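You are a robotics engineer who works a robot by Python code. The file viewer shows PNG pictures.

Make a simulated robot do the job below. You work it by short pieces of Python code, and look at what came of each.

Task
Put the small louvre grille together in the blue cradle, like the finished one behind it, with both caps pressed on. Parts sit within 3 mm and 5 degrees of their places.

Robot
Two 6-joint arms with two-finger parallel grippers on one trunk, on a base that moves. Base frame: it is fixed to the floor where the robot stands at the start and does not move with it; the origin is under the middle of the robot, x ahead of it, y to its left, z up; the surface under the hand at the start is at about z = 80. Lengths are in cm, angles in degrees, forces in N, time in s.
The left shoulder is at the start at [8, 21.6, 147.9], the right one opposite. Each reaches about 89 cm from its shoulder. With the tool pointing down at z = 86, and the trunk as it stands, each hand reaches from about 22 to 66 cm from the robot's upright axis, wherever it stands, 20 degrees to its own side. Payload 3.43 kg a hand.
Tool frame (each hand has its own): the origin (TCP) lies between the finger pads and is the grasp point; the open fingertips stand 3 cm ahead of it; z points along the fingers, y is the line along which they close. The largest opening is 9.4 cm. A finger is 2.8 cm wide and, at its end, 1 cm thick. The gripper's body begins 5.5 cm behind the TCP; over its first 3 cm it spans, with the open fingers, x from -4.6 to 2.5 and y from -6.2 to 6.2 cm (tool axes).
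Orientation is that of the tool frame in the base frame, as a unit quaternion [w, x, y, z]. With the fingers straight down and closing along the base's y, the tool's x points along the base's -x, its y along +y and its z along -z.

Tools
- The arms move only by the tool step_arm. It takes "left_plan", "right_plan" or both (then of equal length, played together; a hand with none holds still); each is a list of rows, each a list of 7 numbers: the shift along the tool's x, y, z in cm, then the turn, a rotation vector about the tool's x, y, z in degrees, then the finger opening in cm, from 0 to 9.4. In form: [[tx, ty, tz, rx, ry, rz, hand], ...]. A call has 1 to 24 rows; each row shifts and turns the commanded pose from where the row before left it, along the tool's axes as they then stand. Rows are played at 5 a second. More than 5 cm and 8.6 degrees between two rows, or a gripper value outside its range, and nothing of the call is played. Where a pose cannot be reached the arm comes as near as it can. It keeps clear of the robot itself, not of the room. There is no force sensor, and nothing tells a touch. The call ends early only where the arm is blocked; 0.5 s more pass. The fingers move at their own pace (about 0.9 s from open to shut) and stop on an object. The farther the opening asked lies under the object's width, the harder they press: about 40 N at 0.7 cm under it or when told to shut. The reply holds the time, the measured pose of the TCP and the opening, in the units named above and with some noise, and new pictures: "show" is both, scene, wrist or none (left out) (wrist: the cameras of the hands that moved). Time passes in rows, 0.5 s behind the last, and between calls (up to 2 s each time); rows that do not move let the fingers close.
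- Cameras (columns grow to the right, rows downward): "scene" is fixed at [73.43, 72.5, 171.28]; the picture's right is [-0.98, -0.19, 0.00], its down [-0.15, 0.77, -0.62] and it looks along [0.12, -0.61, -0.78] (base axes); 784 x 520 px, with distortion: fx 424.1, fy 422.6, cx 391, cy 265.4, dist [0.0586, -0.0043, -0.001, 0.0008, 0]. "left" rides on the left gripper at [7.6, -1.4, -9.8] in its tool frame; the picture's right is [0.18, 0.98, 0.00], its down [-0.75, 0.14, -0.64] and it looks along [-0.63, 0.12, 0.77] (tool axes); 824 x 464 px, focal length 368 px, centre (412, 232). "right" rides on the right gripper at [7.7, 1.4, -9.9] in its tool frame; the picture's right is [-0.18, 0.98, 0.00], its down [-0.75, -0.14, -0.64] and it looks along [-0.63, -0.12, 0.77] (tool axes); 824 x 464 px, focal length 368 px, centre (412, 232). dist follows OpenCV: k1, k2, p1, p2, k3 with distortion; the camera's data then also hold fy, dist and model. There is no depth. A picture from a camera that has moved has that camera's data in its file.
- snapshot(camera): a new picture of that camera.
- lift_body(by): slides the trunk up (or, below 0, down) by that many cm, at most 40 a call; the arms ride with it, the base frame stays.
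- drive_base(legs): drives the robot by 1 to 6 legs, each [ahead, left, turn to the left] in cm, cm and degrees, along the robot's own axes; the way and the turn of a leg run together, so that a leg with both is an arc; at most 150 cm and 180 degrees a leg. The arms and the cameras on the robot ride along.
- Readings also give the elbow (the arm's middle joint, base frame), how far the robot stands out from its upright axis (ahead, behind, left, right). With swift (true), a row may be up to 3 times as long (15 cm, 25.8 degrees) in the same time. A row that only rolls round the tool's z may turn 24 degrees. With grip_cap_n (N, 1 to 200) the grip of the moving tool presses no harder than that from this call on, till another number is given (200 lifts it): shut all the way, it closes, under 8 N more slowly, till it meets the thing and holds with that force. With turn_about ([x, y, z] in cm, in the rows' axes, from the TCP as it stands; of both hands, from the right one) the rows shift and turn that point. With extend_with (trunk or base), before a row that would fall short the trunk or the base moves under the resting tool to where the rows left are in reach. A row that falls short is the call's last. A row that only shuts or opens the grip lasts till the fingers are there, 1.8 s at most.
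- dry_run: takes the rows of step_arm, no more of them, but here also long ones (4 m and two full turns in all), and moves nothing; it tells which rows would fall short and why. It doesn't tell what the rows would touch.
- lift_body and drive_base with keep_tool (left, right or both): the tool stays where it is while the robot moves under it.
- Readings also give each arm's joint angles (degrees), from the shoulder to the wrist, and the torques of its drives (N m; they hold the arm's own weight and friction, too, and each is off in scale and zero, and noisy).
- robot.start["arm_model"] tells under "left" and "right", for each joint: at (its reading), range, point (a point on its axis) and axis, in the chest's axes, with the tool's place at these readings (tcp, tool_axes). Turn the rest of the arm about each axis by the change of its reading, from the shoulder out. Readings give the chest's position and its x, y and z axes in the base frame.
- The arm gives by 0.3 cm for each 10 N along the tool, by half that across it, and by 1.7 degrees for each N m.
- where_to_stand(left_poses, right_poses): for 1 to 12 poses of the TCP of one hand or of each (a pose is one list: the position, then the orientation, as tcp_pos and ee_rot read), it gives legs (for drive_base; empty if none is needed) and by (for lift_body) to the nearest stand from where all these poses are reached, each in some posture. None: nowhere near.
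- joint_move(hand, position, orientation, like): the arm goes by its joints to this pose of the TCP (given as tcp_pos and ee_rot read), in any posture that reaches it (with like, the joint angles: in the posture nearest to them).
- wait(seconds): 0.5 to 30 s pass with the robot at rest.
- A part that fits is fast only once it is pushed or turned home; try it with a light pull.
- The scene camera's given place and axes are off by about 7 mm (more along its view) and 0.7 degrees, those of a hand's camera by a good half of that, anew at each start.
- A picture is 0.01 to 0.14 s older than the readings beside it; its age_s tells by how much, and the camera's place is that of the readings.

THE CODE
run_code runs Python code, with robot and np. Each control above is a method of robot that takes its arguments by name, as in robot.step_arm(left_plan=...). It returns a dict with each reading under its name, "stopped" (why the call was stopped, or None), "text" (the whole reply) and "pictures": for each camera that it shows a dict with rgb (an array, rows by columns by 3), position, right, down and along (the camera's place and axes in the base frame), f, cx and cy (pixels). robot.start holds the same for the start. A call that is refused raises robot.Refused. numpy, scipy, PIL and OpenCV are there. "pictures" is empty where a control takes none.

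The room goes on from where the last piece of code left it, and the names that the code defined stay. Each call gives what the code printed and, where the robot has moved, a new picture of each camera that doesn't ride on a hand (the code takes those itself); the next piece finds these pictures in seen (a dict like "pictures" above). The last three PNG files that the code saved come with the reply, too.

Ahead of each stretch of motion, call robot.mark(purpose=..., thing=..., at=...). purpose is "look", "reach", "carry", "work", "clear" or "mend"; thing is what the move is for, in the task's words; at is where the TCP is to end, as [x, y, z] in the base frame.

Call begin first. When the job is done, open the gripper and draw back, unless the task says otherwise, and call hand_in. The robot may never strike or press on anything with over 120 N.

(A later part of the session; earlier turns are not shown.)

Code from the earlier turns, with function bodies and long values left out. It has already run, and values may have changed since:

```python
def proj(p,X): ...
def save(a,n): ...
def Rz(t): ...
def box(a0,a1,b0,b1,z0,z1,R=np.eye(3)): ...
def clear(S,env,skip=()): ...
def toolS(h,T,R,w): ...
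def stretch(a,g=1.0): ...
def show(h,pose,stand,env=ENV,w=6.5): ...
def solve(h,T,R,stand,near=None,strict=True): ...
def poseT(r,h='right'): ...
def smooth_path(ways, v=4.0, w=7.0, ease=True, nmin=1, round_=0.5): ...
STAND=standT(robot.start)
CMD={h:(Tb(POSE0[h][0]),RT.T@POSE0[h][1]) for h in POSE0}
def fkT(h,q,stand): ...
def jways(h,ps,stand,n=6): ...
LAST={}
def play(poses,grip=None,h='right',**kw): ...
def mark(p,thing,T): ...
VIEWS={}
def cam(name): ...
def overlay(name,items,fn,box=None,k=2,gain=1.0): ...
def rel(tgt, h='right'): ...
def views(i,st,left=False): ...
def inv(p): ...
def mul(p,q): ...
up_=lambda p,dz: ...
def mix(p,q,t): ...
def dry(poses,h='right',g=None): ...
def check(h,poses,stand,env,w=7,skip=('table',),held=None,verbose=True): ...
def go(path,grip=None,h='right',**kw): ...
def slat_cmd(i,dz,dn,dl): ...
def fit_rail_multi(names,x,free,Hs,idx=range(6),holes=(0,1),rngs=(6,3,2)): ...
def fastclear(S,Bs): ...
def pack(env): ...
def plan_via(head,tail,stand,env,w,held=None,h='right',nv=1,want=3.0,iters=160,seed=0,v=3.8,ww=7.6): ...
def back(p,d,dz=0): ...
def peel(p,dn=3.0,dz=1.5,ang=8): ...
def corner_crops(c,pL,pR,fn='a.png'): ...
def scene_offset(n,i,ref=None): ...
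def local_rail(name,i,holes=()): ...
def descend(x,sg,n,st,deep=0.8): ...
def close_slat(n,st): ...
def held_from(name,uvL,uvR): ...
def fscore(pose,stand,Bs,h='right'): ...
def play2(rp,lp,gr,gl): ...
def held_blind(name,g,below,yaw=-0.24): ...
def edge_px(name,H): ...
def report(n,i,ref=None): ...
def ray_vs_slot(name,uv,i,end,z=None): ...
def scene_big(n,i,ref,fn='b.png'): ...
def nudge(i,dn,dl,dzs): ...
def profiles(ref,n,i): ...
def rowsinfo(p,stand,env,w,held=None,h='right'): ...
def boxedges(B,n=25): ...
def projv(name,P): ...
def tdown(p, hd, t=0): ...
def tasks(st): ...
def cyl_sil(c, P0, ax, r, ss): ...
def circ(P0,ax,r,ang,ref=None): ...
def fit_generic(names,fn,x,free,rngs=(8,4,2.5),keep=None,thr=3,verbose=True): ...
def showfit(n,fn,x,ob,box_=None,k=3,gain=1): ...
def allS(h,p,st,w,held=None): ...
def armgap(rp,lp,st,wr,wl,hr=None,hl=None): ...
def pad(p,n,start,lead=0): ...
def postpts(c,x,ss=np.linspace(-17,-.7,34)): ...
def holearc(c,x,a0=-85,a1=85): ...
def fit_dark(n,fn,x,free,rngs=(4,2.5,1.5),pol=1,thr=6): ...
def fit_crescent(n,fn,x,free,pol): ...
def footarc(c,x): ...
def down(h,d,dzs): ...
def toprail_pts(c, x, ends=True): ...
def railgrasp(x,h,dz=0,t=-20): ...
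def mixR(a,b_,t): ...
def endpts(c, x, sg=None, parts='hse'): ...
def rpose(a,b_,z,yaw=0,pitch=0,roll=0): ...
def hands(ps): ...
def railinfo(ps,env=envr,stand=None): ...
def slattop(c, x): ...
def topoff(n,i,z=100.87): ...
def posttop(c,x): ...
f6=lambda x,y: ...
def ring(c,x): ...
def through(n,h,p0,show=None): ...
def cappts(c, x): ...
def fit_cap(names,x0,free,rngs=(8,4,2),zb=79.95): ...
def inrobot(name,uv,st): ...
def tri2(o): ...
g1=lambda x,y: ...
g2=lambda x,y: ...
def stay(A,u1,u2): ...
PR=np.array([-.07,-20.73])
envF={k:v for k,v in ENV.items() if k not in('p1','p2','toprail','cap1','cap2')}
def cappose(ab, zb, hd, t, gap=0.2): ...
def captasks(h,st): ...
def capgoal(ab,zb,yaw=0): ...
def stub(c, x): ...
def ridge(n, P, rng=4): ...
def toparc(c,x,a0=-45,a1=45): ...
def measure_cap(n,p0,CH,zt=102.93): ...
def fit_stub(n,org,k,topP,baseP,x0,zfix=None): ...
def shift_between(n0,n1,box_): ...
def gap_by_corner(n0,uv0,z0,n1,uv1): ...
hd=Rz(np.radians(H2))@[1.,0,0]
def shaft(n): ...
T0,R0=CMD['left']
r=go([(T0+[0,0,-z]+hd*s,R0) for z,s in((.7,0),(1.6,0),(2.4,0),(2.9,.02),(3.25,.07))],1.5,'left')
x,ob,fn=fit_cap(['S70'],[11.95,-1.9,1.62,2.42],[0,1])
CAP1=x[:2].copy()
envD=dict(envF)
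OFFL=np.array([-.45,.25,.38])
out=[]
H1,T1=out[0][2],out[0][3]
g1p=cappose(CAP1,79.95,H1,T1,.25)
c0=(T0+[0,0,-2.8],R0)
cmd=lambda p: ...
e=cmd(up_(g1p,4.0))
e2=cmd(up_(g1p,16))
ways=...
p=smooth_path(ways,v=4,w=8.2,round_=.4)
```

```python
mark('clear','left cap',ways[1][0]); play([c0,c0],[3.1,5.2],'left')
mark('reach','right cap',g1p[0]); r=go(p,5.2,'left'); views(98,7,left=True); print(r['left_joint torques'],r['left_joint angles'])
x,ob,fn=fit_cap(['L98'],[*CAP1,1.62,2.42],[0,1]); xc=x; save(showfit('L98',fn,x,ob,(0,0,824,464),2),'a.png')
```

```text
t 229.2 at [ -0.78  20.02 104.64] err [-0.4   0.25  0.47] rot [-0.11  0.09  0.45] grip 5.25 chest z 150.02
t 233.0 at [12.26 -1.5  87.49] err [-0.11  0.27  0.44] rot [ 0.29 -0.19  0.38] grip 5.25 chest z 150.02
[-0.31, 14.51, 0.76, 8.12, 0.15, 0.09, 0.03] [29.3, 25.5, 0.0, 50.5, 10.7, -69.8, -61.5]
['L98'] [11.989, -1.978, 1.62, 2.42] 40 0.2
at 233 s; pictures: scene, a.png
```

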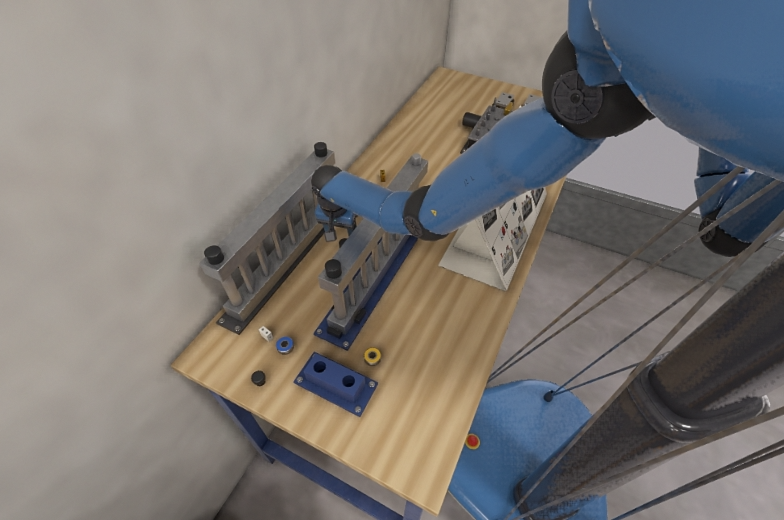

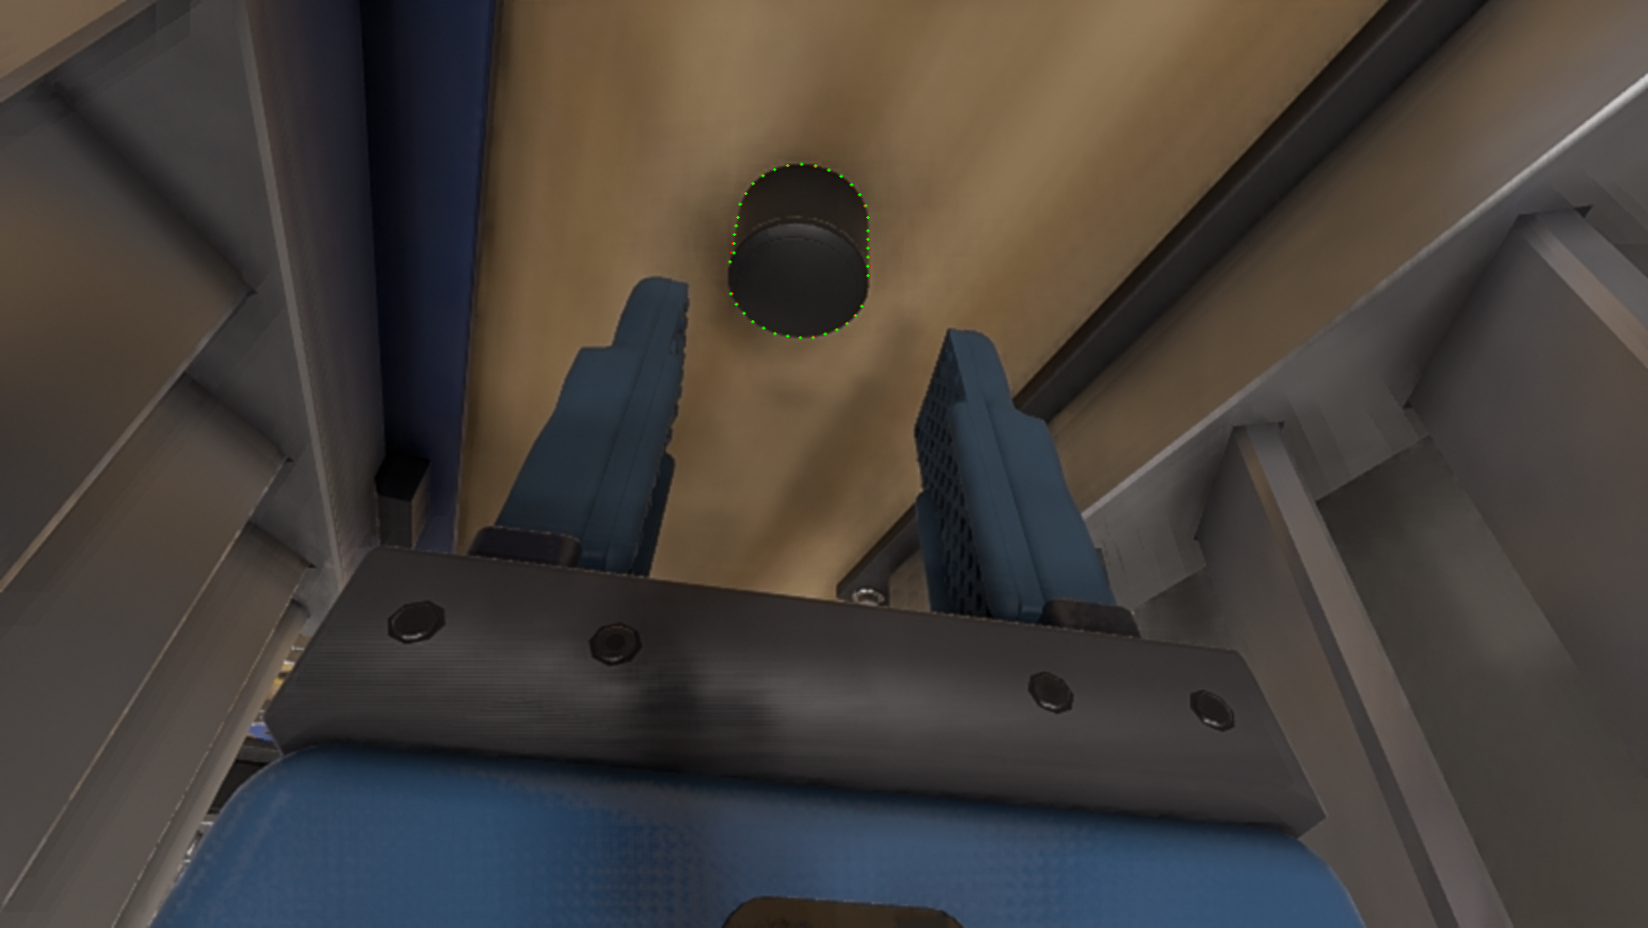

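```python
g1p=cappose(xc[:2],79.95,H1,T1,.25); c_=rel(g1p,'left'); print(show('left',g1p,STAND,envD,5.2))
mark('reach','right cap',g1p[0]); r=go([up_(c_,3.0),up_(c_,1.6),up_(c_,.5),c_],5.2,'left'); print(r['left_joint torques'],r['left_joint angles'])
views(99,7,left=True); x,ob,fn=fit_cap(['L99'],xc,[0,1]); v=VIEWS['L99']; d=v['R'].T@(np.r_[x[:2],79.95]-v['T']); print(d, g1p[1].T@(np.r_[xc[:2],79.95]-g1p[0]))
if ob['L99'][2].sum()>28 and abs(d[1])<.4:
    r=play([CMD['left']],1.5,'left'); views(100,7,left=True)
    x2,ob,fn=fit_cap(['L100'],x,[0,1],(4,2)); v=VIEWS['L100']; CH=mul(inv((v['T'],v['R'])),(np.r_[x2[:2],79.95],np.eye(3))); print(CH[0])
    save(showfit('L100',fn,x2,ob,(280,60,560,330),4),'a.png')
```

```text
([29.0, 31.0, 33.0, 12.0, -58.0, -64.0], (1.8, 'grille'), (3.3, 'grille'))
t 234.1 at [11.81 -1.59 83.41] err [-0.19  0.25  0.43] rot [-0.26 -0.08  0.13] grip 5.25 chest z 150.02
[-0.4, 14.29, 0.34, 6.55, 0.14, 0.12, -0.01] [29.4, 30.1, 0.0, 34.4, 12.6, -58.7, -64.8]
['L99'] [11.905, -1.947, 1.62, 2.42] 35 0.2
[0.39 0.03 3.46] [ 0.32 -0.    3.49]
t 235.1 at [11.82 -1.61 83.39] err [-0.18  0.23  0.41] rot [-0.26 -0.08  0.13] grip 3.16 chest z 150.02
['L100'] [11.901, -1.964, 1.62, 2.42] 20 0.15
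[0.39 0.01 3.44]
at 235 s; pictures: scene, a.png
```

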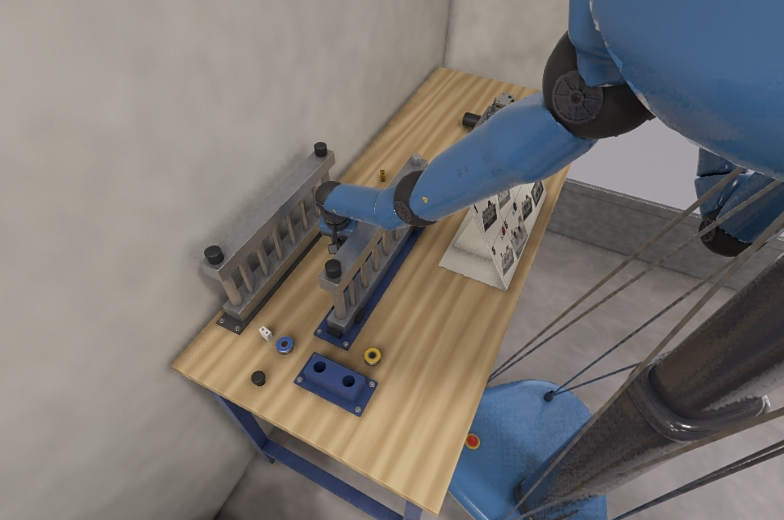

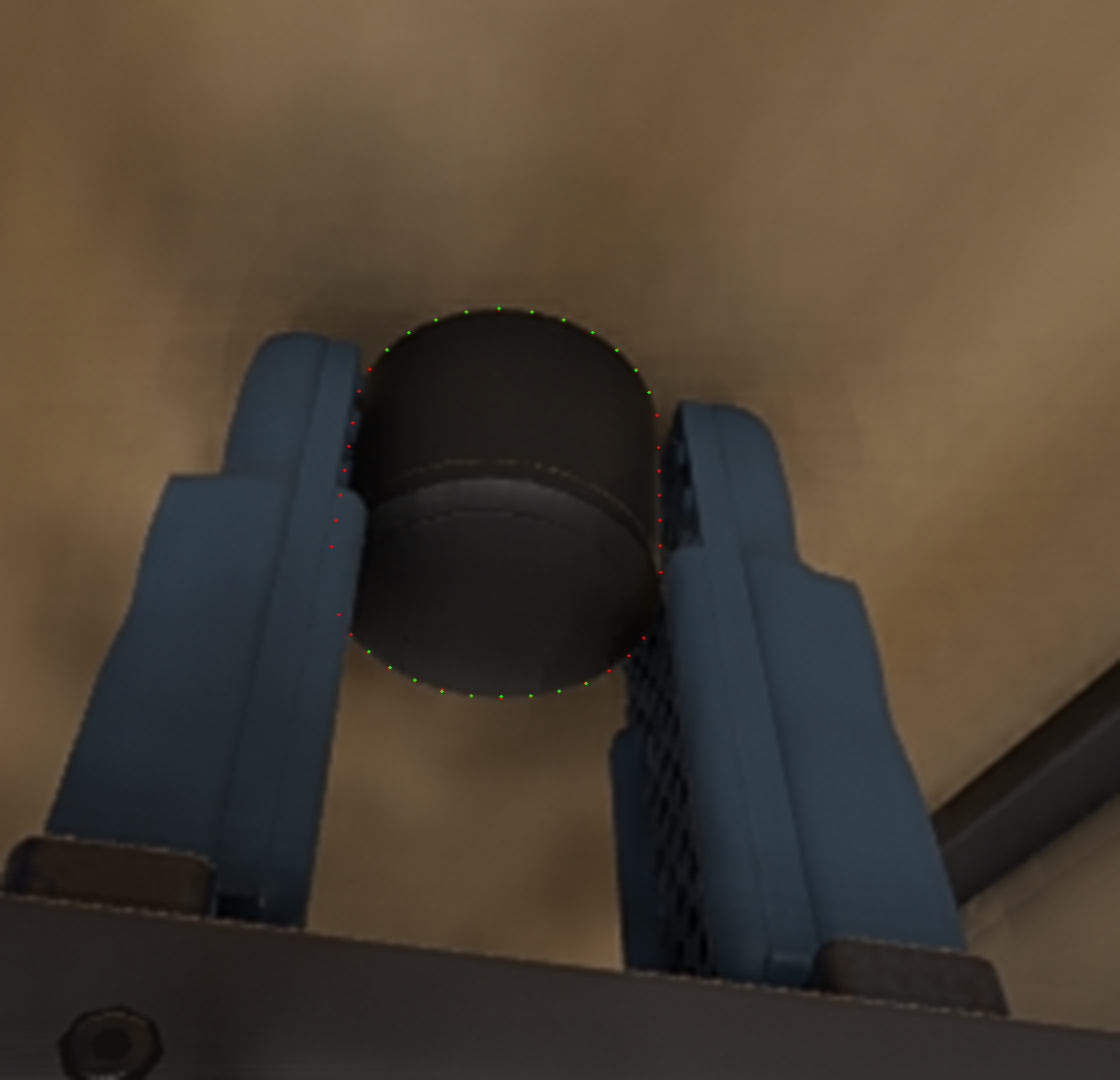

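```python
capS=np.array([np.r_[CH[0]+CH[1]@[x_,y_,z_],.6] for x_,y_ in((1,0),(-1,0),(0,1),(0,-1)) for z_ in(.6,1.8)])
envC=dict(envF); envC['pr']=box(-1.35,1.2,-22,-19.45,80,102.95)
c0=CMD['left']; hv=capgoal(PR,104.1); OFFL=np.array([-.2,.28,.42]); hvc=(hv[0]-OFFL,hv[1])
ways=[up_(c0,1.5),(c0[0]+[0,-1,9],c0[1]),(np.array([9.5,-10,103]),c0[1]),(np.array([4,-17.5,107.8]),hv[1]),(hvc[0]+[1.5,1,.6],hv[1]),hvc]
p=[up_(c0,.5),up_(c0,1.5)]+smooth_path(ways,v=4,w=7,round_=.4); rowsinfo([(q[0]+OFFL,q[1]) for q in p],STAND,envC,3.2,capS,'left')
ok=check('left',[(q[0]+OFFL,q[1]) for q in p],STAND,envC,3.2,held=capS); print(armgap([CMD['right']]*len(p),p,STAND,7,3.2).min())
if min(ok[:3])>.9 and ok[3]>3:
    mark('carry','right cap',capgoal(PR,100.8)[0]); r=go(p,1.5,'left'); views(101,7,left=True); print(r['left_joint torques'])
    save(overlay('L101',[],None,(360,70,460,170),8),'a.png'); save(np.hstack([overlay(n,[],None,(400,135,440,180),16) for n in('S100','S101')]),'b.png')
```

```text
0 [11.8 -1.6 83.9] tilt 12 (2.0, 'grille') (0.8, 'table') (0.5, 'table') jm 33 sm 14.7 [29, 30, 35, 12, -60, -65]
1 [11.8 -1.6 84.9] tilt 12 (2.5, 'grille') (1.8, 'table') (1.5, 'table') jm 39 sm 14.2 [29, 28, 41, 12, -63, -64]
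2 [11.8 -1.7 86.2] tilt 12 (3.2, 'grille') (3.1, 'table') (2.8, 'table') jm 44 sm 13.8 [29, 27, 46, 11, -67, -63]
3 [11.8 -2.2 89.3] tilt 12 (5.2, 'grille') (3.3, 'grille') (5.9, 'table') jm 41 sm 13.0 [29, 24, 56, 11, -74, -61]
4 [11.6 -3.1 93.1] tilt 12 (7.8, 'grille') (3.2, 'grille') (7.7, 'grille') jm 34 sm 12.3 [27, 23, 65, 10, -81, -58]
5 [10.9 -5.1 96.4] tilt 12 (9.9, 'grille') (3.8, 'grille') (7.0, 'grille') jm 28 sm 11.5 [25, 22, 72, 10, -87, -54]
6 [10.2 -7.2 99.6] tilt 12 (11.5, 'grille') (4.4, 'grille') (6.2, 'grille') jm 23 sm 10.9 [22, 23, 77, 10, -92, -51]
7 [  9.3  -9.4 102.7] tilt 12 (13.1, 'grille') (4.1, 'grille') (5.4, 'grille') jm 18 sm 10.3 [20, 23, 81, 9, -97, -48]
8 [  7.6 -12.1 104.9] tilt 12 (12.5, 'sign') (2.9, 'grille') (3.8, 'grille') jm 15 sm 9.2 [16, 24, 85, 9, -100, -43]
9 [  5.5 -14.9 106.7] tilt 12 (11.5, 'sign') (2.9, 'grille') (3.1, 'grille') jm 13 sm 8.8 [12, 24, 87, 9, -102, -39]
10 [  3.2 -17.6 108. ] tilt 12 (10.5, 'sign') (2.3, 'pr') (2.3, 'pr') jm 11 sm 9.2 [8, 24, 89, 8, -104, -35]
11 [  0.9 -19.6 107.8] tilt 13 (9.4, 'sign') (1.8, 'pr') (1.5, 'pr') jm 12 sm 8.9 [4, 24, 90, 7, -103, -31]
12 [ -0.1 -20.4 107.5] tilt 13 (8.9, 'sign') (1.5, 'pr') (1.1, 'pr') jm 12 sm 8.7 [3, 23, 90, 7, -103, -30]
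left 13 rows; arm (2.0, 'grille', 0) tool (1.5, 'pr', 12) held (1.1, 'pr', 12) joints 11.2 self 8.7 dq 10 q [   3.   23.   90.    7. -103.  -30.]
31.9
t 238.1 at [ -0.04 -20.44 107.71] err [-0.09  0.22  0.59] rot [0. 0. 0.] grip 3.16 chest z 150.02
[0.3, 13.69, 0.05, 7.14, 0.18, 0.37, -0.05]
at 238 s; pictures: scene, a.png, b.png
```

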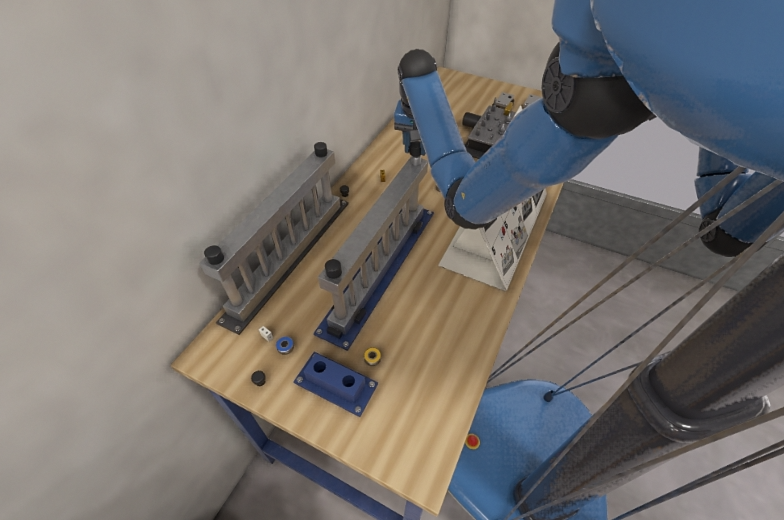

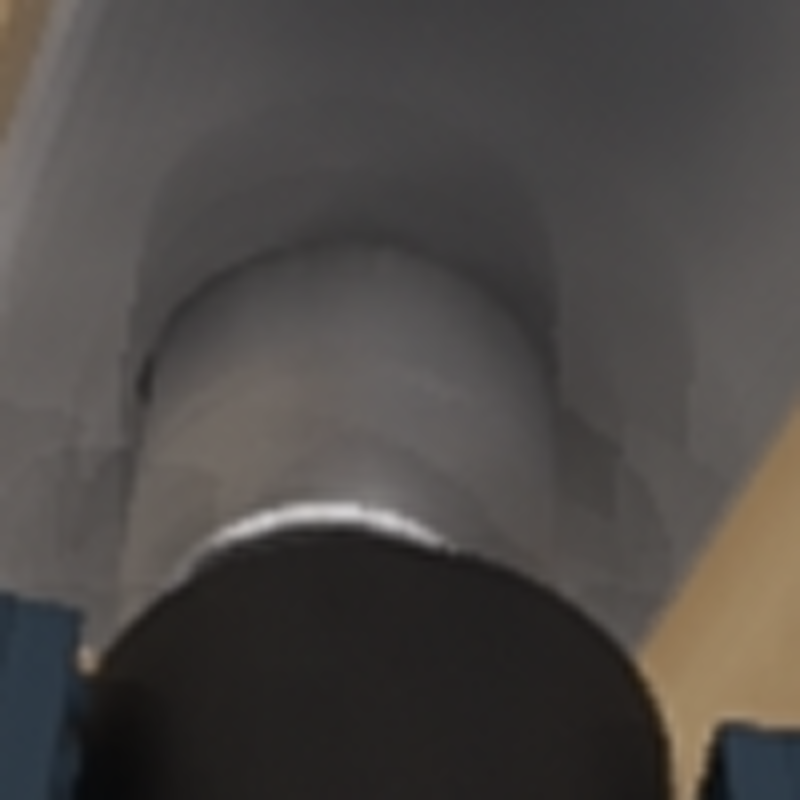

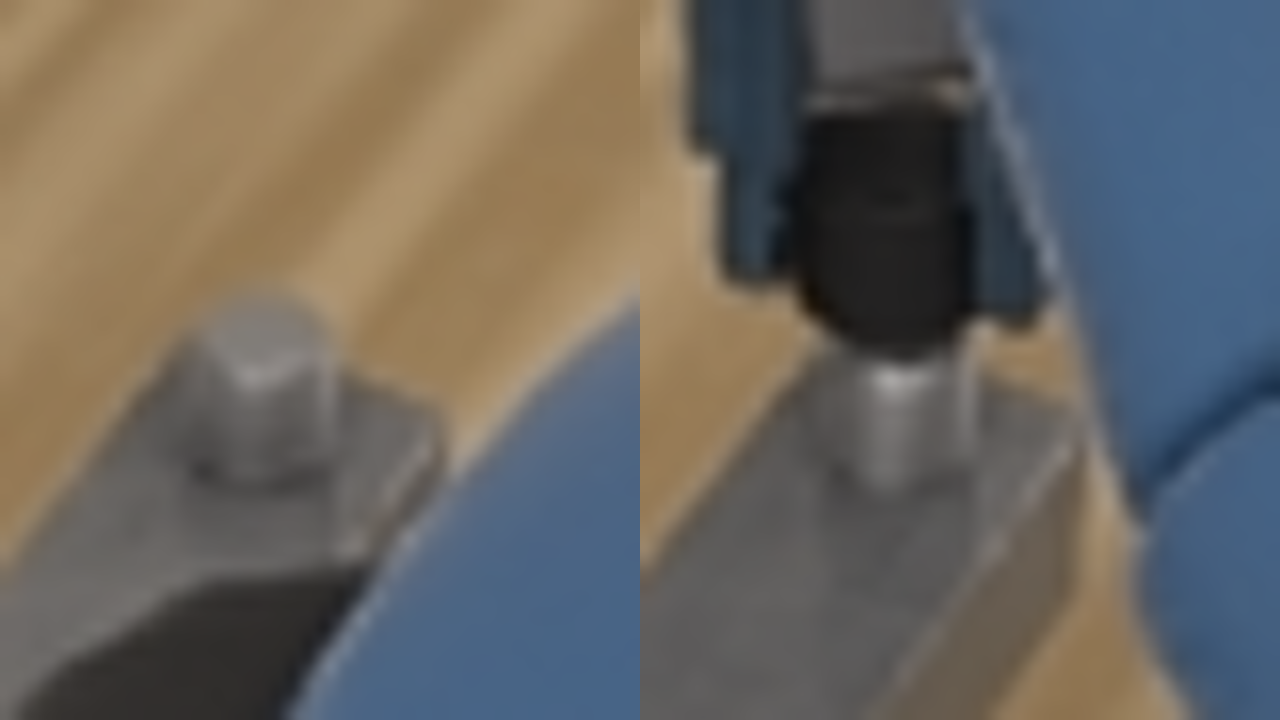

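```python
tp=[(200,553),(240,528),(280,516),(330,511),(380,518),(420,534),(445,547)]; bp=[(145,380),(160,335),(200,293),(250,263),(300,244),(350,238),(400,245),(450,262),(500,298),(540,345),(552,380)]
xa=fit_stub('L101',(360,70),8,tp,bp,[*PR,102.93],102.93); xb=fit_stub('L101',(360,70),8,tp,bp,[*PR,102.93])
c=cam('L101'); v=VIEWS['L101']; cp=mul((v['T'],v['R']),CH)[0]; print('cap',cp.round(2))
# the rail's edges give its height as well
def railedges(c,x):
    P=[];N=[]
    for s in(1,-1):
        for y in np.linspace(-20.5,-12.5,30): P.append((x[0]+s*2.45+np.radians(x[2])*(y+20),y,x[1]-.1)); N.append((s,0,0))
    return np.array(P),np.array(N,float),np.tile([0,1.,0],(len(P),1))
xe,obe=fit_generic(['L101'],railedges,[-.2,100.95,0],[0,1,2],(6,3,2)); xe0,obe0=fit_generic(['L91'],lambda c,x:(lambda P,N,T:(P+[0,33,0],N,T))(*railedges(c,x)),[-.05,101.05,0],[0,1],(4,2))
cs=cam('S101'); so=np.array([-.02,-20.97,102.9]); ims=[]
for xq in(xa,xb):
    d=cp-xq; print(d.round(2)); ims.append(overlay('S101',[(proj(cs,stub(cs,so)[0]),(255,0,0)),(proj(cs,cappts(cs,[*(so+d)[:2],(so+d)[2]+2.42,1.62,2.42])[0]),(0,255,0))],None,(404,138,428,170),22))
save(np.hstack(ims),'a.png'); save(showfit('L101',railedges,xe,obe,(250,0,600,220),4),'b.png')
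```

```text
[ -0.15 -21.13 102.93] 0.037
[ -0.28 -20.71 103.58] 0.011
cap [  0.04 -20.79 104.27]
['L101'] [-0.454, 101.529, 0.283] 39 0.14
['L91'] [0.263, 100.73, 0.0] 43 0.2
[0.18 0.34 1.34]
[ 0.31 -0.08  0.69]
at 238 s; pictures: a.png, b.png
```

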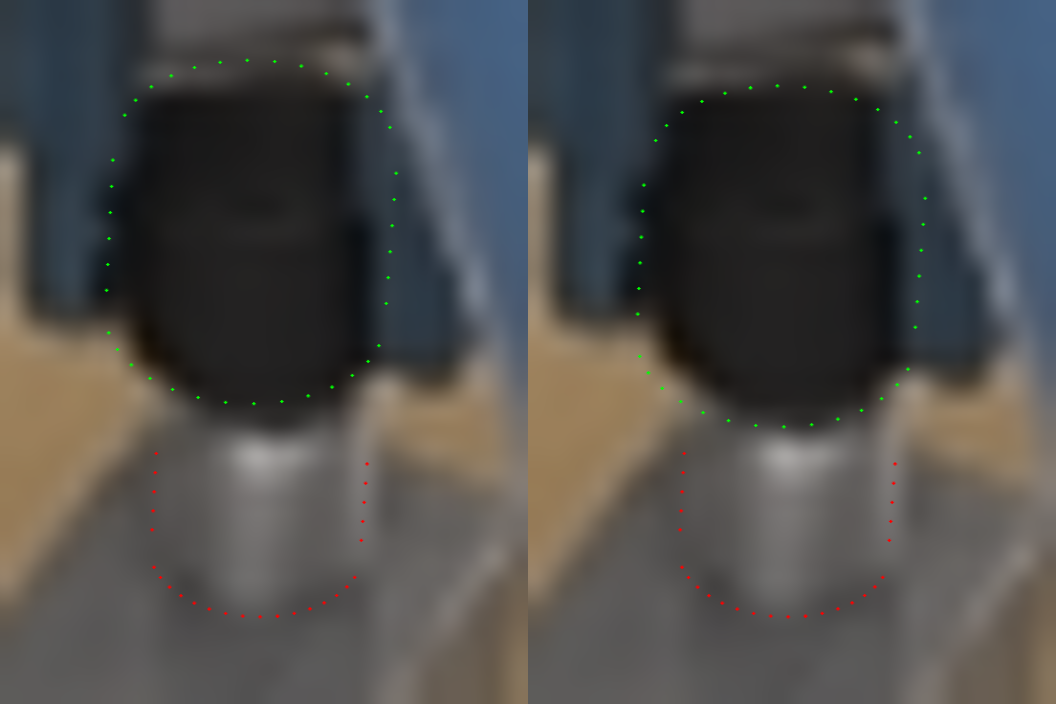

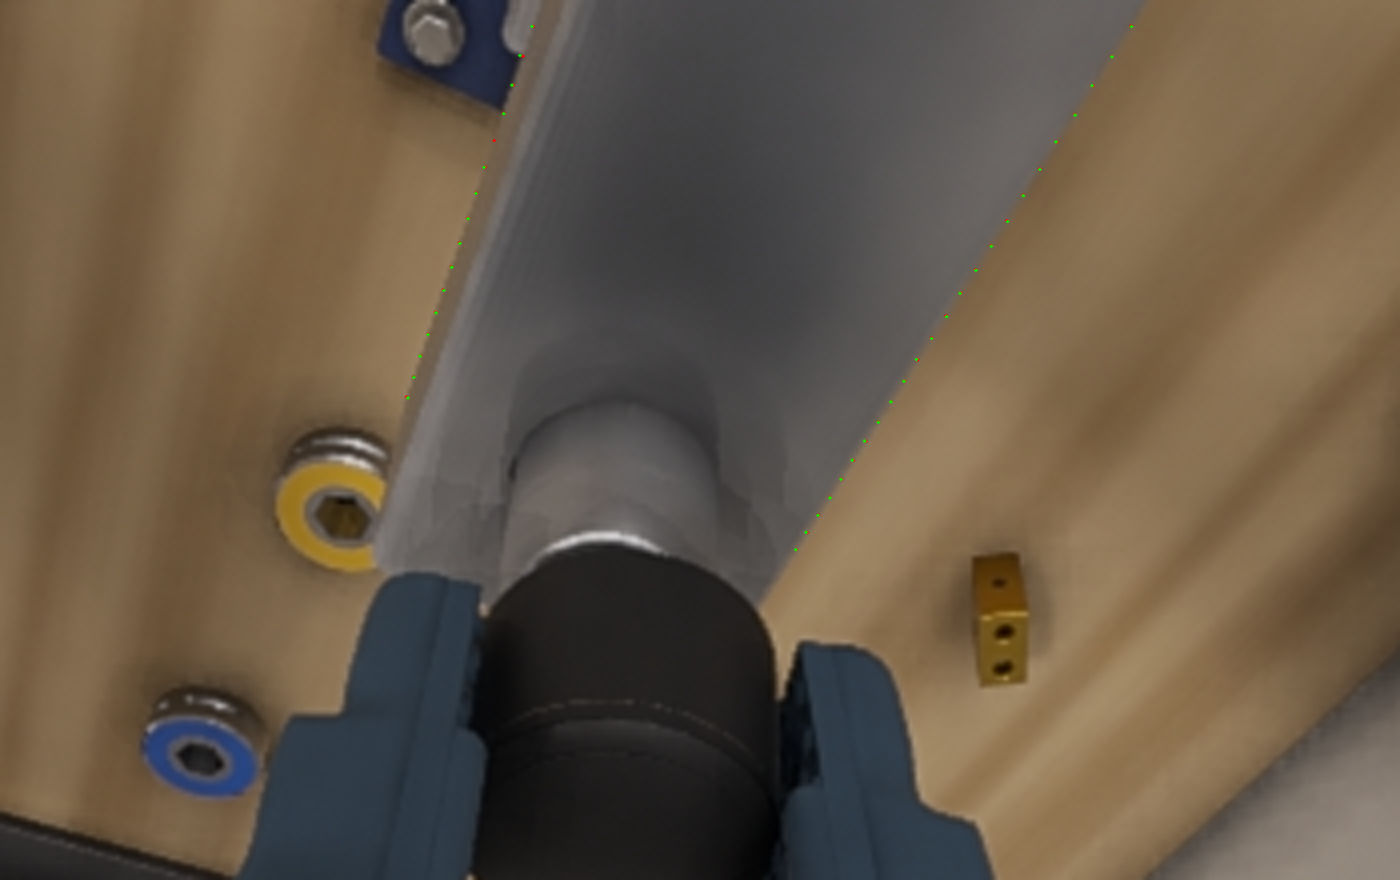

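```python
def railedges(c,x,W=4.9):
    P=[];N=[]
    for s,dz in((1,-.12),(-1,-3.68)):
        for y in (np.linspace(-20.5,-12.5,30) if s>0 else np.linspace(-19,-12.5,30)): P.append((x[0]+s*W/2+np.radians(x[2])*(y+20),y,x[1]+dz)); N.append((s,0,0))
    return np.array(P),np.array(N,float),np.tile([0,1.,0],(len(P),1))
xe,obe=fit_generic(['L101'],railedges,[-.25,101.25,0],[0,1,2],(4,3,2))
save(showfit('L101',railedges,xe,obe,(300,0,560,180),5),'b.png')
for zt in(xe[1]+2.13,103.36): xq=fit_stub('L101',(360,70),8,tp,bp,[*PR,102.93],zt); print(round(zt,2),(cp-xq).round(2))
# the cap's own place along the line of sight, from its outline
fn=lambda c,x:cappts(c,[x[0],x[1],x[2]+2.42,1.62,2.42])
x,ob=fit_generic(['L101'],fn,cp,[0,1,2],(2,2),thr=6); print(x-cp)
v=VIEWS['L100']; cp0=mul((v['T'],v['R']),CH)[0]; x,ob=fit_generic(['L100'],fn,cp0,[0,1,2],(2,2),thr=6); print(x-cp0)
x,ob=fit_generic(['L99'],fn,cp0,[0,1,2],(2,2),thr=6); print(x-cp0); x,ob=fit_generic(['L89'],fn,[24.26,40.62,79.95],[0,1,2],(2,2),thr=6)
```

```text
['L101'] [-0.275, 101.069, 0.293] 29 0.16
[ -0.2  -20.96 102.93] 0.023
103.2 [0.24 0.16 1.07]
[ -0.23 -20.85 102.93] 0.016
103.36 [0.27 0.06 0.91]
['L101'] [0.04, -20.811, 104.259] 17 0.14
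[ 0.   -0.02 -0.01]
['L100'] [11.907, -1.98, 79.932] 20 0.1
[ 0.01 -0.02 -0.02]
['L99'] [11.923, -1.99, 79.896] 35 0.14
[ 0.02 -0.03 -0.05]
['L89'] [24.222, 40.602, 79.984] 38 0.2
at 238 s; pictures: b.png
```

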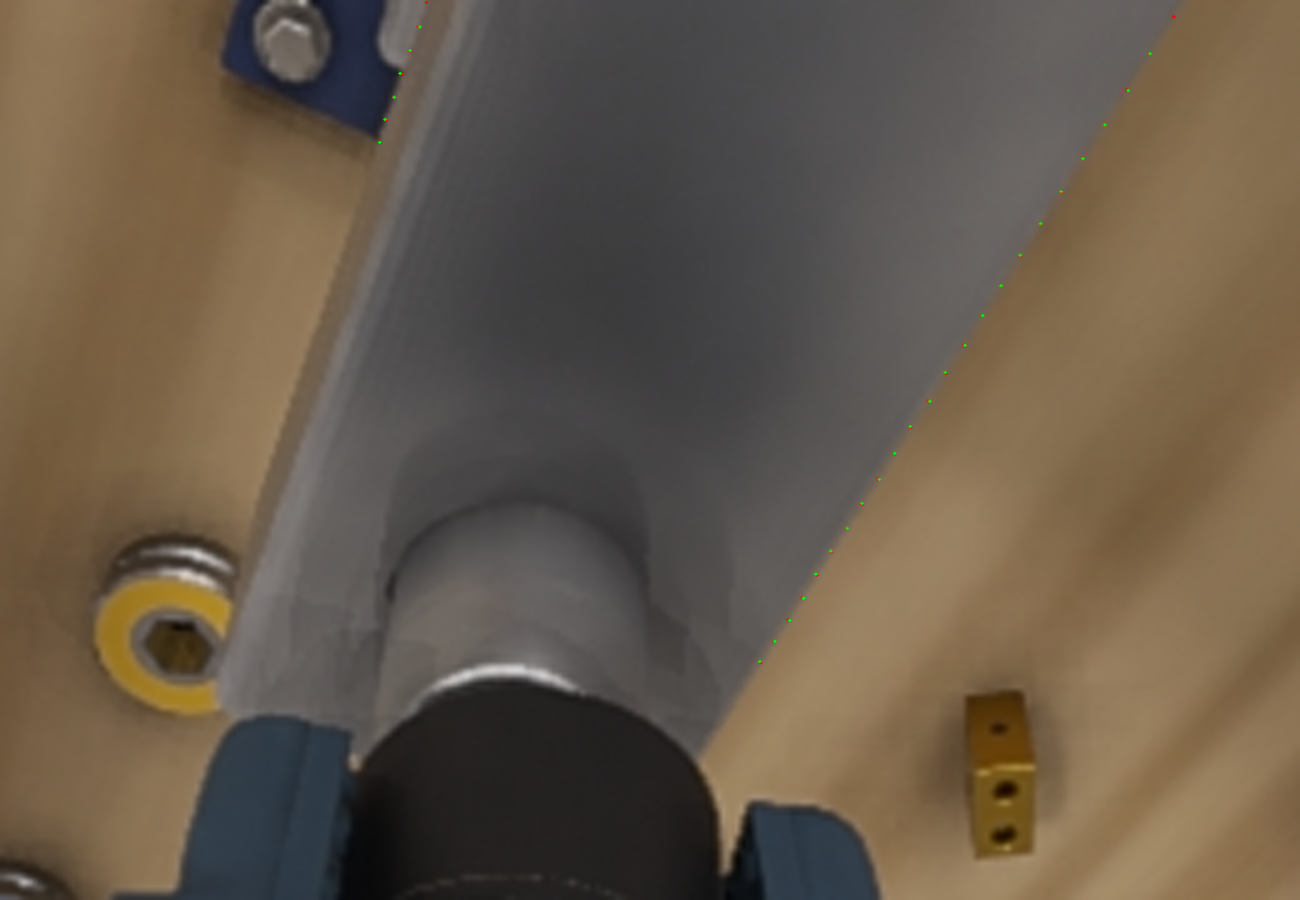

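```python
mark('work','right cap',poseT(LAST['r'],'left')[0]+[-.26,-.08,-3.05]); r=go(down('left',(-.26,-.08),(0.3,0.8,1.3,1.9)),1.5,'left'); print(r['left_joint torques'])
views(102,7,left=True); print('cap in hand',shift_between('L101','L102',(380,170,435,235)))
save(np.hstack([overlay('L102',[],None,(320,60,500,260),4),overlay('S102',[],None,(400,138,432,170),25)]),'a.png')
```

```text
t 239.3 at [ -0.33 -20.56 105.65] err [-0.12  0.17  0.43] rot [0. 0. 0.] grip 3.16 chest z 150.02
[-0.06, 14.06, 0.98, 8.32, 0.04, 0.34, -0.06]
cap in hand (array([ 0.12, -0.19], dtype=float32), 0.996)
at 239 s; pictures: scene, a.png
```

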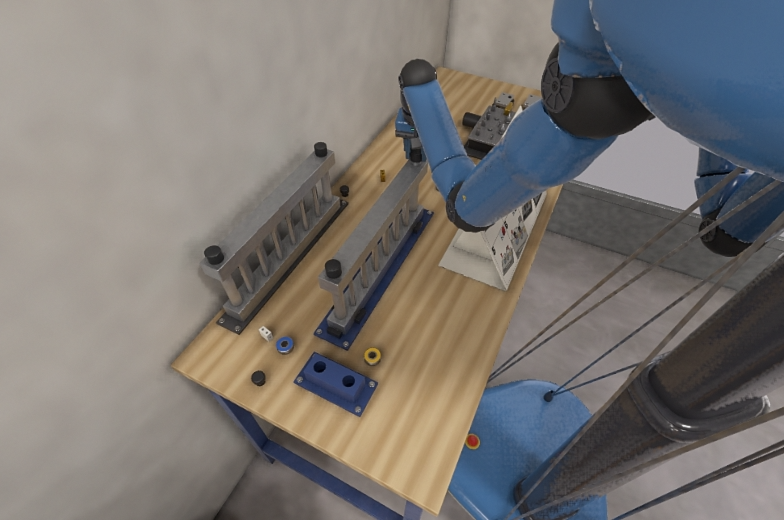

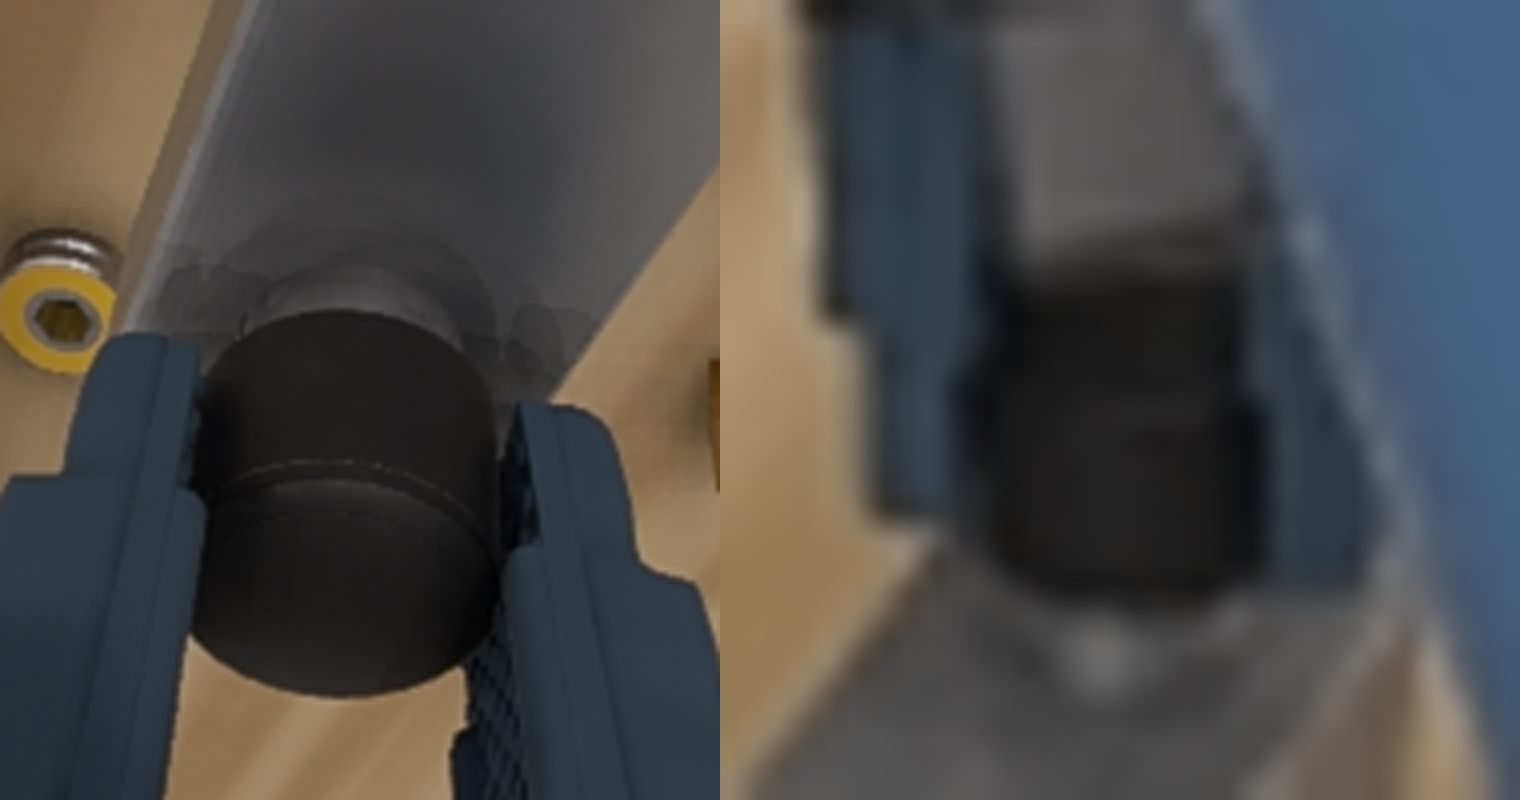

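```python
T0,R0=CMD['left']; hd=Rz(np.radians(H1))@[1.,0,0]
r=go([(T0+[0,0,-z]+hd*max(0,z-1.15)*.1,R0) for z in(.5,1.0,1.4,1.8,2.2,2.55,2.8)],1.5,'left'); print(r['left_joint torques'])
views(103,7,left=True); print('cap in hand',shift_between('L101','L103',(380,170,435,235)))
save(np.hstack([overlay('L103',[],None,(320,60,500,260),4),overlay('S103',[],None,(400,138,432,170),25)]),'a.png')
xe2,_=fit_generic(['L103'],railedges,xe,[0,1,2],(5,3,2)); v=VIEWS['L103']; print('cap rim',mul((v['T'],v['R']),CH)[0])
```

```text
t 240.8 at [ -0.35 -20.58 104.52] err [-0.17  0.31  2.1 ] rot [-0.52 -0.63 -0.03] grip 3.16 chest z 149.91
[-0.19, 0.88, 0.48, -3.48, -0.23, -0.55, -0.12]
cap in hand (array([ 0.31, -0.59], dtype=float32), 0.976)
['L103'] [-0.291, 100.969, 0.16] 34 0.1
cap rim [ -0.23 -20.97 101.08]
at 241 s; pictures: scene, a.png
```

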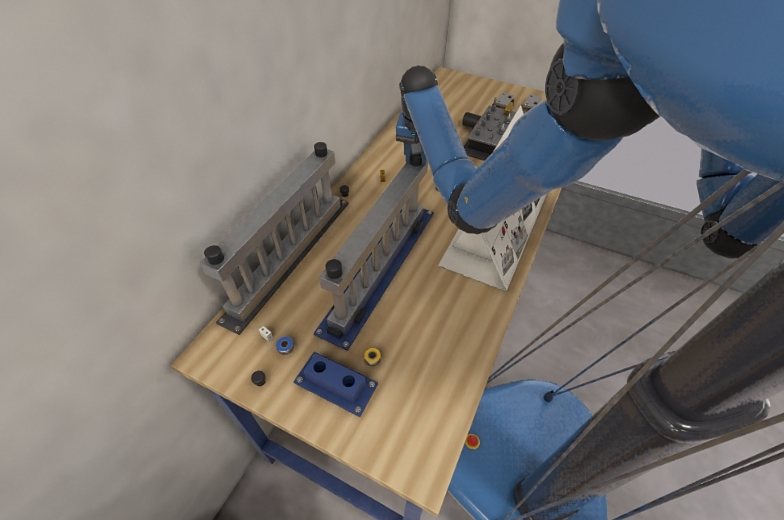

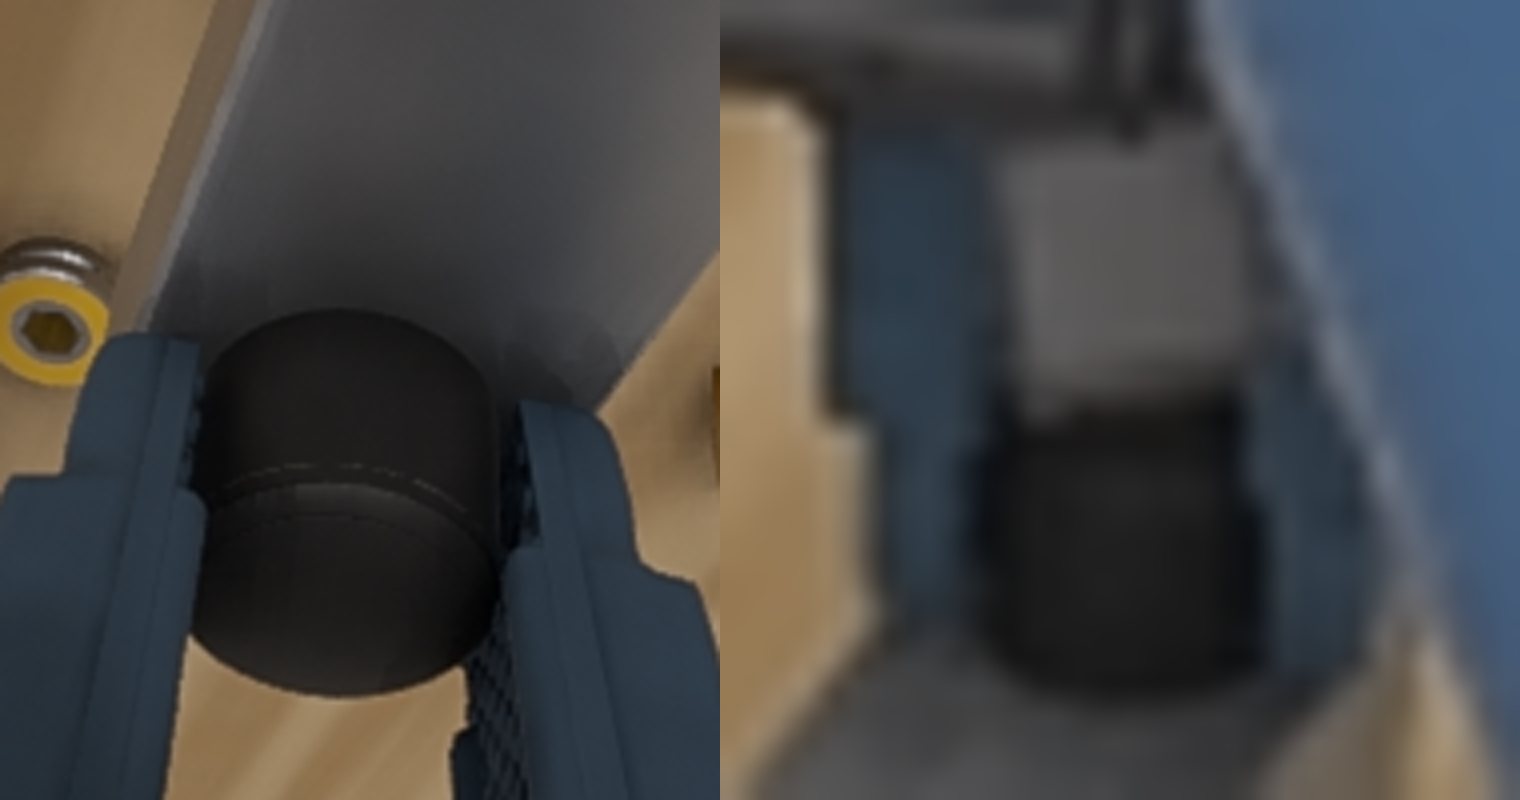

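```python
mark('work','right cap',poseT(LAST['r'],'left')[0]+[0,0,2.9])
r=go([(T0+[0,0,-z]+hd*max(0,z-1.15)*.1,R0) for z in(2.0,1.2,.4,-.5,-1.3,-1.8)],1.5,'left'); print(r['left_joint torques'])
views(104,7,left=True); save(np.hstack([overlay(n,[],None,(340,40,500,220),5) for n in('L101','L104')]),'a.png')
save(np.hstack([stretch(overlay(n,[],None,(395,138,435,225),9)) for n in('S101','S104')]),'b.png')
```

```text
t 242.4 at [ -0.29 -20.47 107.53] err [-0.08  0.26  0.51] rot [-0.28 -0.24 -0.06] grip 3.16 chest z 149.93
[0.31, 14.23, 0.12, 7.03, 0.19, -0.19, 0.03]
at 242 s; pictures: scene, a.png, b.png
```

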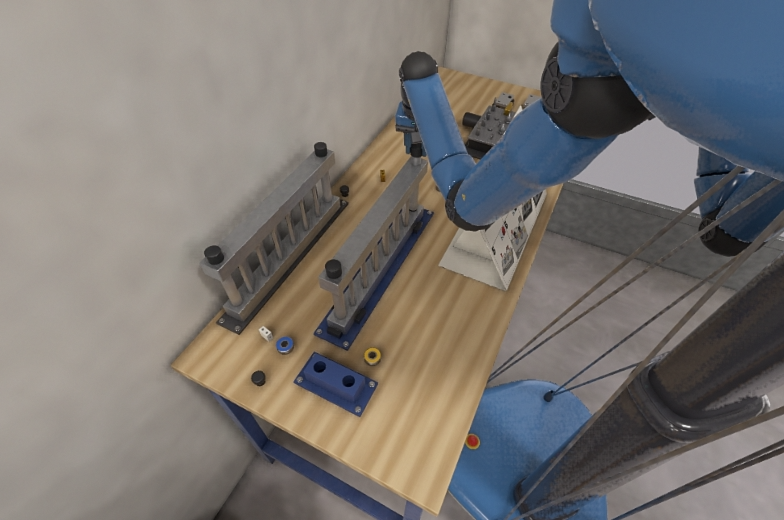

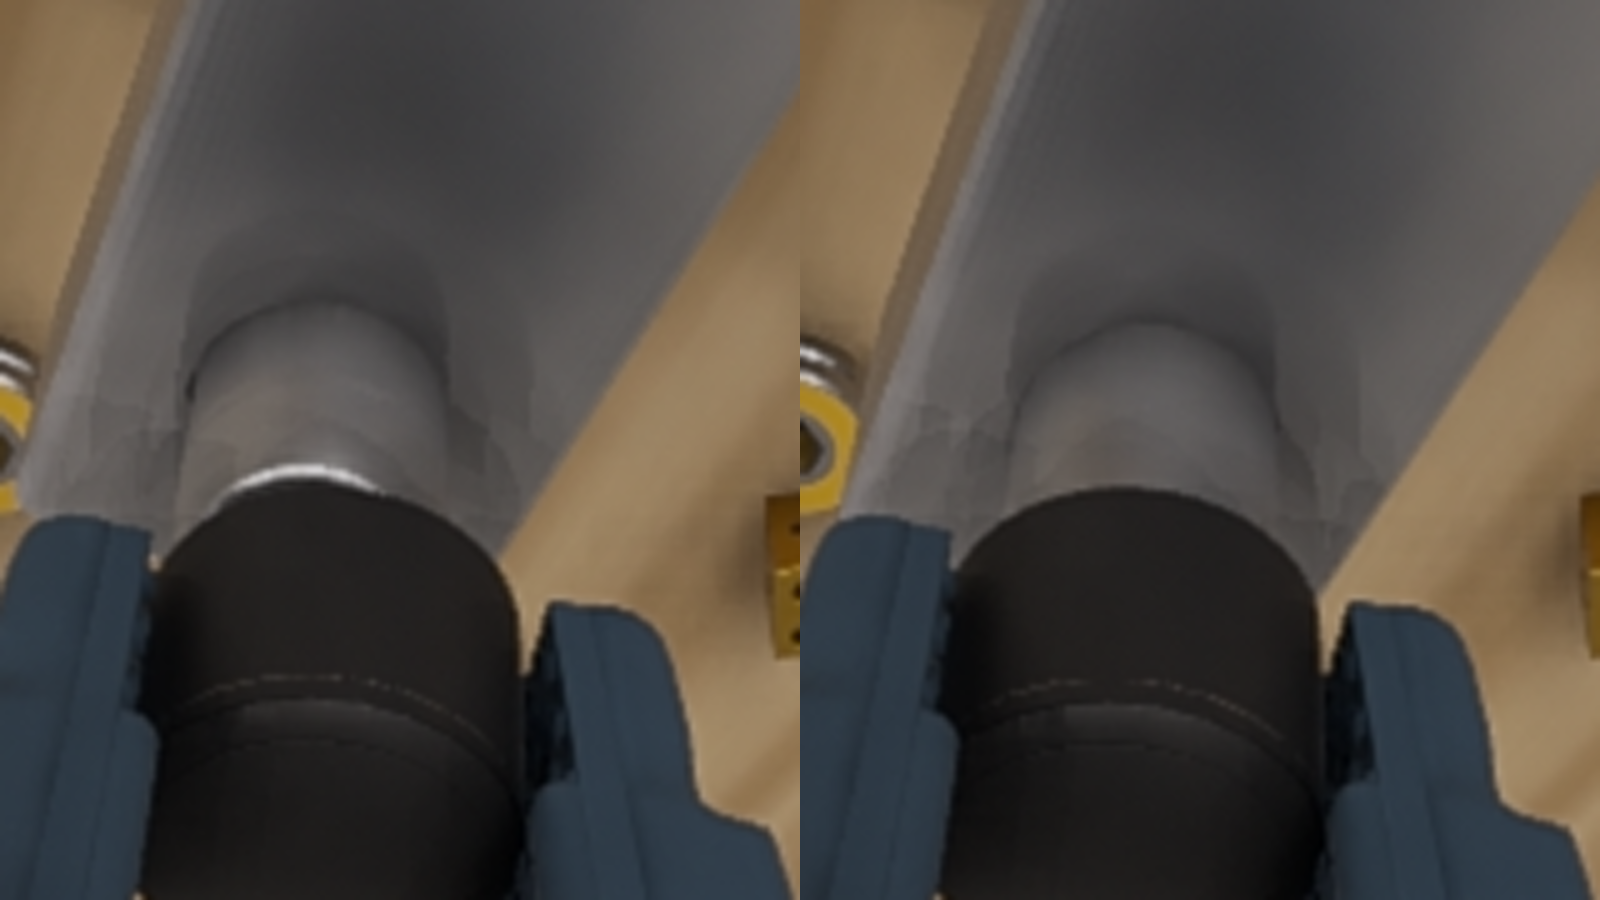

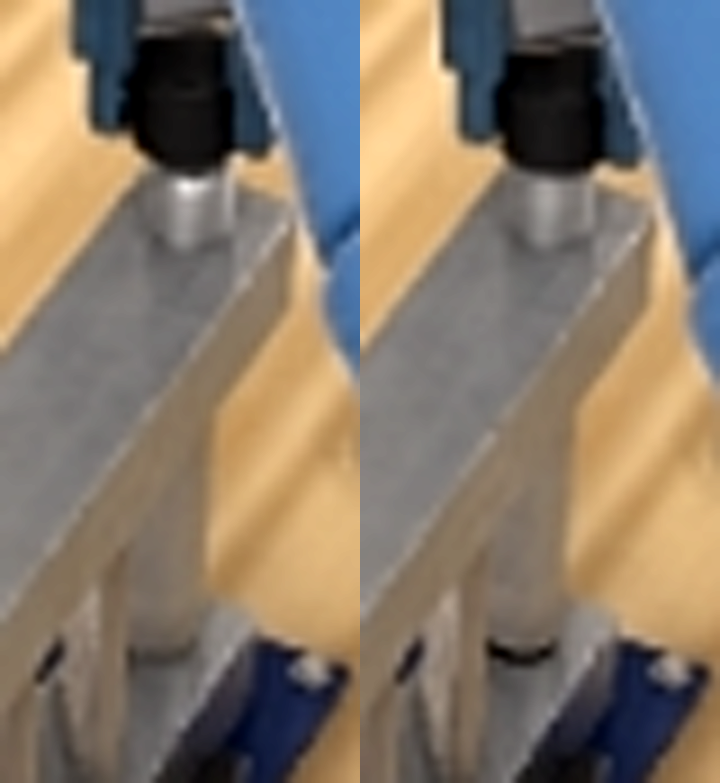

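```python
mark('work','right cap',poseT(LAST['r'],'left')[0]-[0,0,3.0])
r=go([(T0+[0,0,-z]+hd*max(0,z-1.15)*.1,R0) for z in(-1.1,-.2,.65,1.25,1.65)],1.5,'left'); print(r['left_joint torques'])
views(105,7,left=True); xe3,_=fit_generic(['L105'],railedges,xe2,[0,1,2],(5,3,2)); v=VIEWS['L105']; print('cap rim',mul((v['T'],v['R']),CH)[0])
c0=(T0+[0,0,-1.15],R0); fin=fkT('left',np.array([14,-8,137,0,-104,-5.]),STAND); print(fin[0])
s1=up_(c0,3.8); jw=jways('left',[s1,fin],STAND,4); jw=[jw[0]]+[up_(q,d) for q,d in zip(jw[1:],(1,1,.5,0))]
p=smooth_path([c0,up_(c0,2)]+jw,v=3.8,w=8,round_=.35); rowsinfo([(q[0]+OFFL,q[1]) for q in p],STAND,envF,5.6,h='left'); print(dry([c0,c0]+p,'left',5.6),armgap([CMD['right']]*len(p),p,STAND,7,7).min())
```

```text
t 243.8 at [ -0.4  -20.41 104.5 ] err [-0.2   0.37  0.93] rot [-0.3  -0.5  -0.04] grip 3.16 chest z 149.90
[0.18, 8.51, 0.23, 3.83, -0.01, -0.18, -0.05]
['L105'] [-0.27, 100.877, 0.251] 34 0.07
cap rim [ -0.29 -20.78 101.06]
[ -6.79  -0.84 112.06]
0 [ -0.4 -20.4 105.7] tilt 13 (8.1, 'sign') (0.6, 'pr')  jm 15 sm 8.2 [3, 23, 88, 7, -100, -30]
1 [ -0.5 -19.8 108. ] tilt 13 (8.9, 'sign') (1.8, 'pr')  jm 11 sm 8.3 [3, 23, 92, 7, -104, -29]
2 [ -0.9 -16.9 109. ] tilt 14 (9.5, 'sign') (3.3, 'pr')  jm 9 sm 5.8 [5, 18, 101, 6, -106, -25]
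3 [ -1.5 -13.5 109.5] tilt 16 (10.7, 'sign') (4.8, 'pr')  jm 9 sm 5.6 [7, 13, 109, 5, -106, -21]
4 [ -2.5 -10.2 110. ] tilt 18 (12.4, 'sign') (6.1, 'grille')  jm 9 sm 5.6 [8, 8, 116, 3, -106, -17]
5 [ -3.7  -7.  110.6] tilt 20 (14.2, 'sign') (6.7, 'grille')  jm 9 sm 5.3 [10, 3, 124, 2, -106, -13]
6 [ -5.2  -3.9 111.4] tilt 23 (16.5, 'sign') (7.5, 'grille')  jm 9 sm 4.7 [12, -2, 130, 1, -106, -9]
7 [ -6.4  -1.6 112.1] tilt 24 (18.3, 'sign') (8.4, 'grille')  jm 10 sm 4.2 [14, -6, 136, 0, -105, -6]
8 [ -7.   -0.6 112.5] tilt 25 (19.1, 'sign') (8.9, 'grille')  jm 9 sm 3.9 [14, -8, 138, 0, -105, -5]
every row is in reach 31.9
at 244 s; pictures: scene
```

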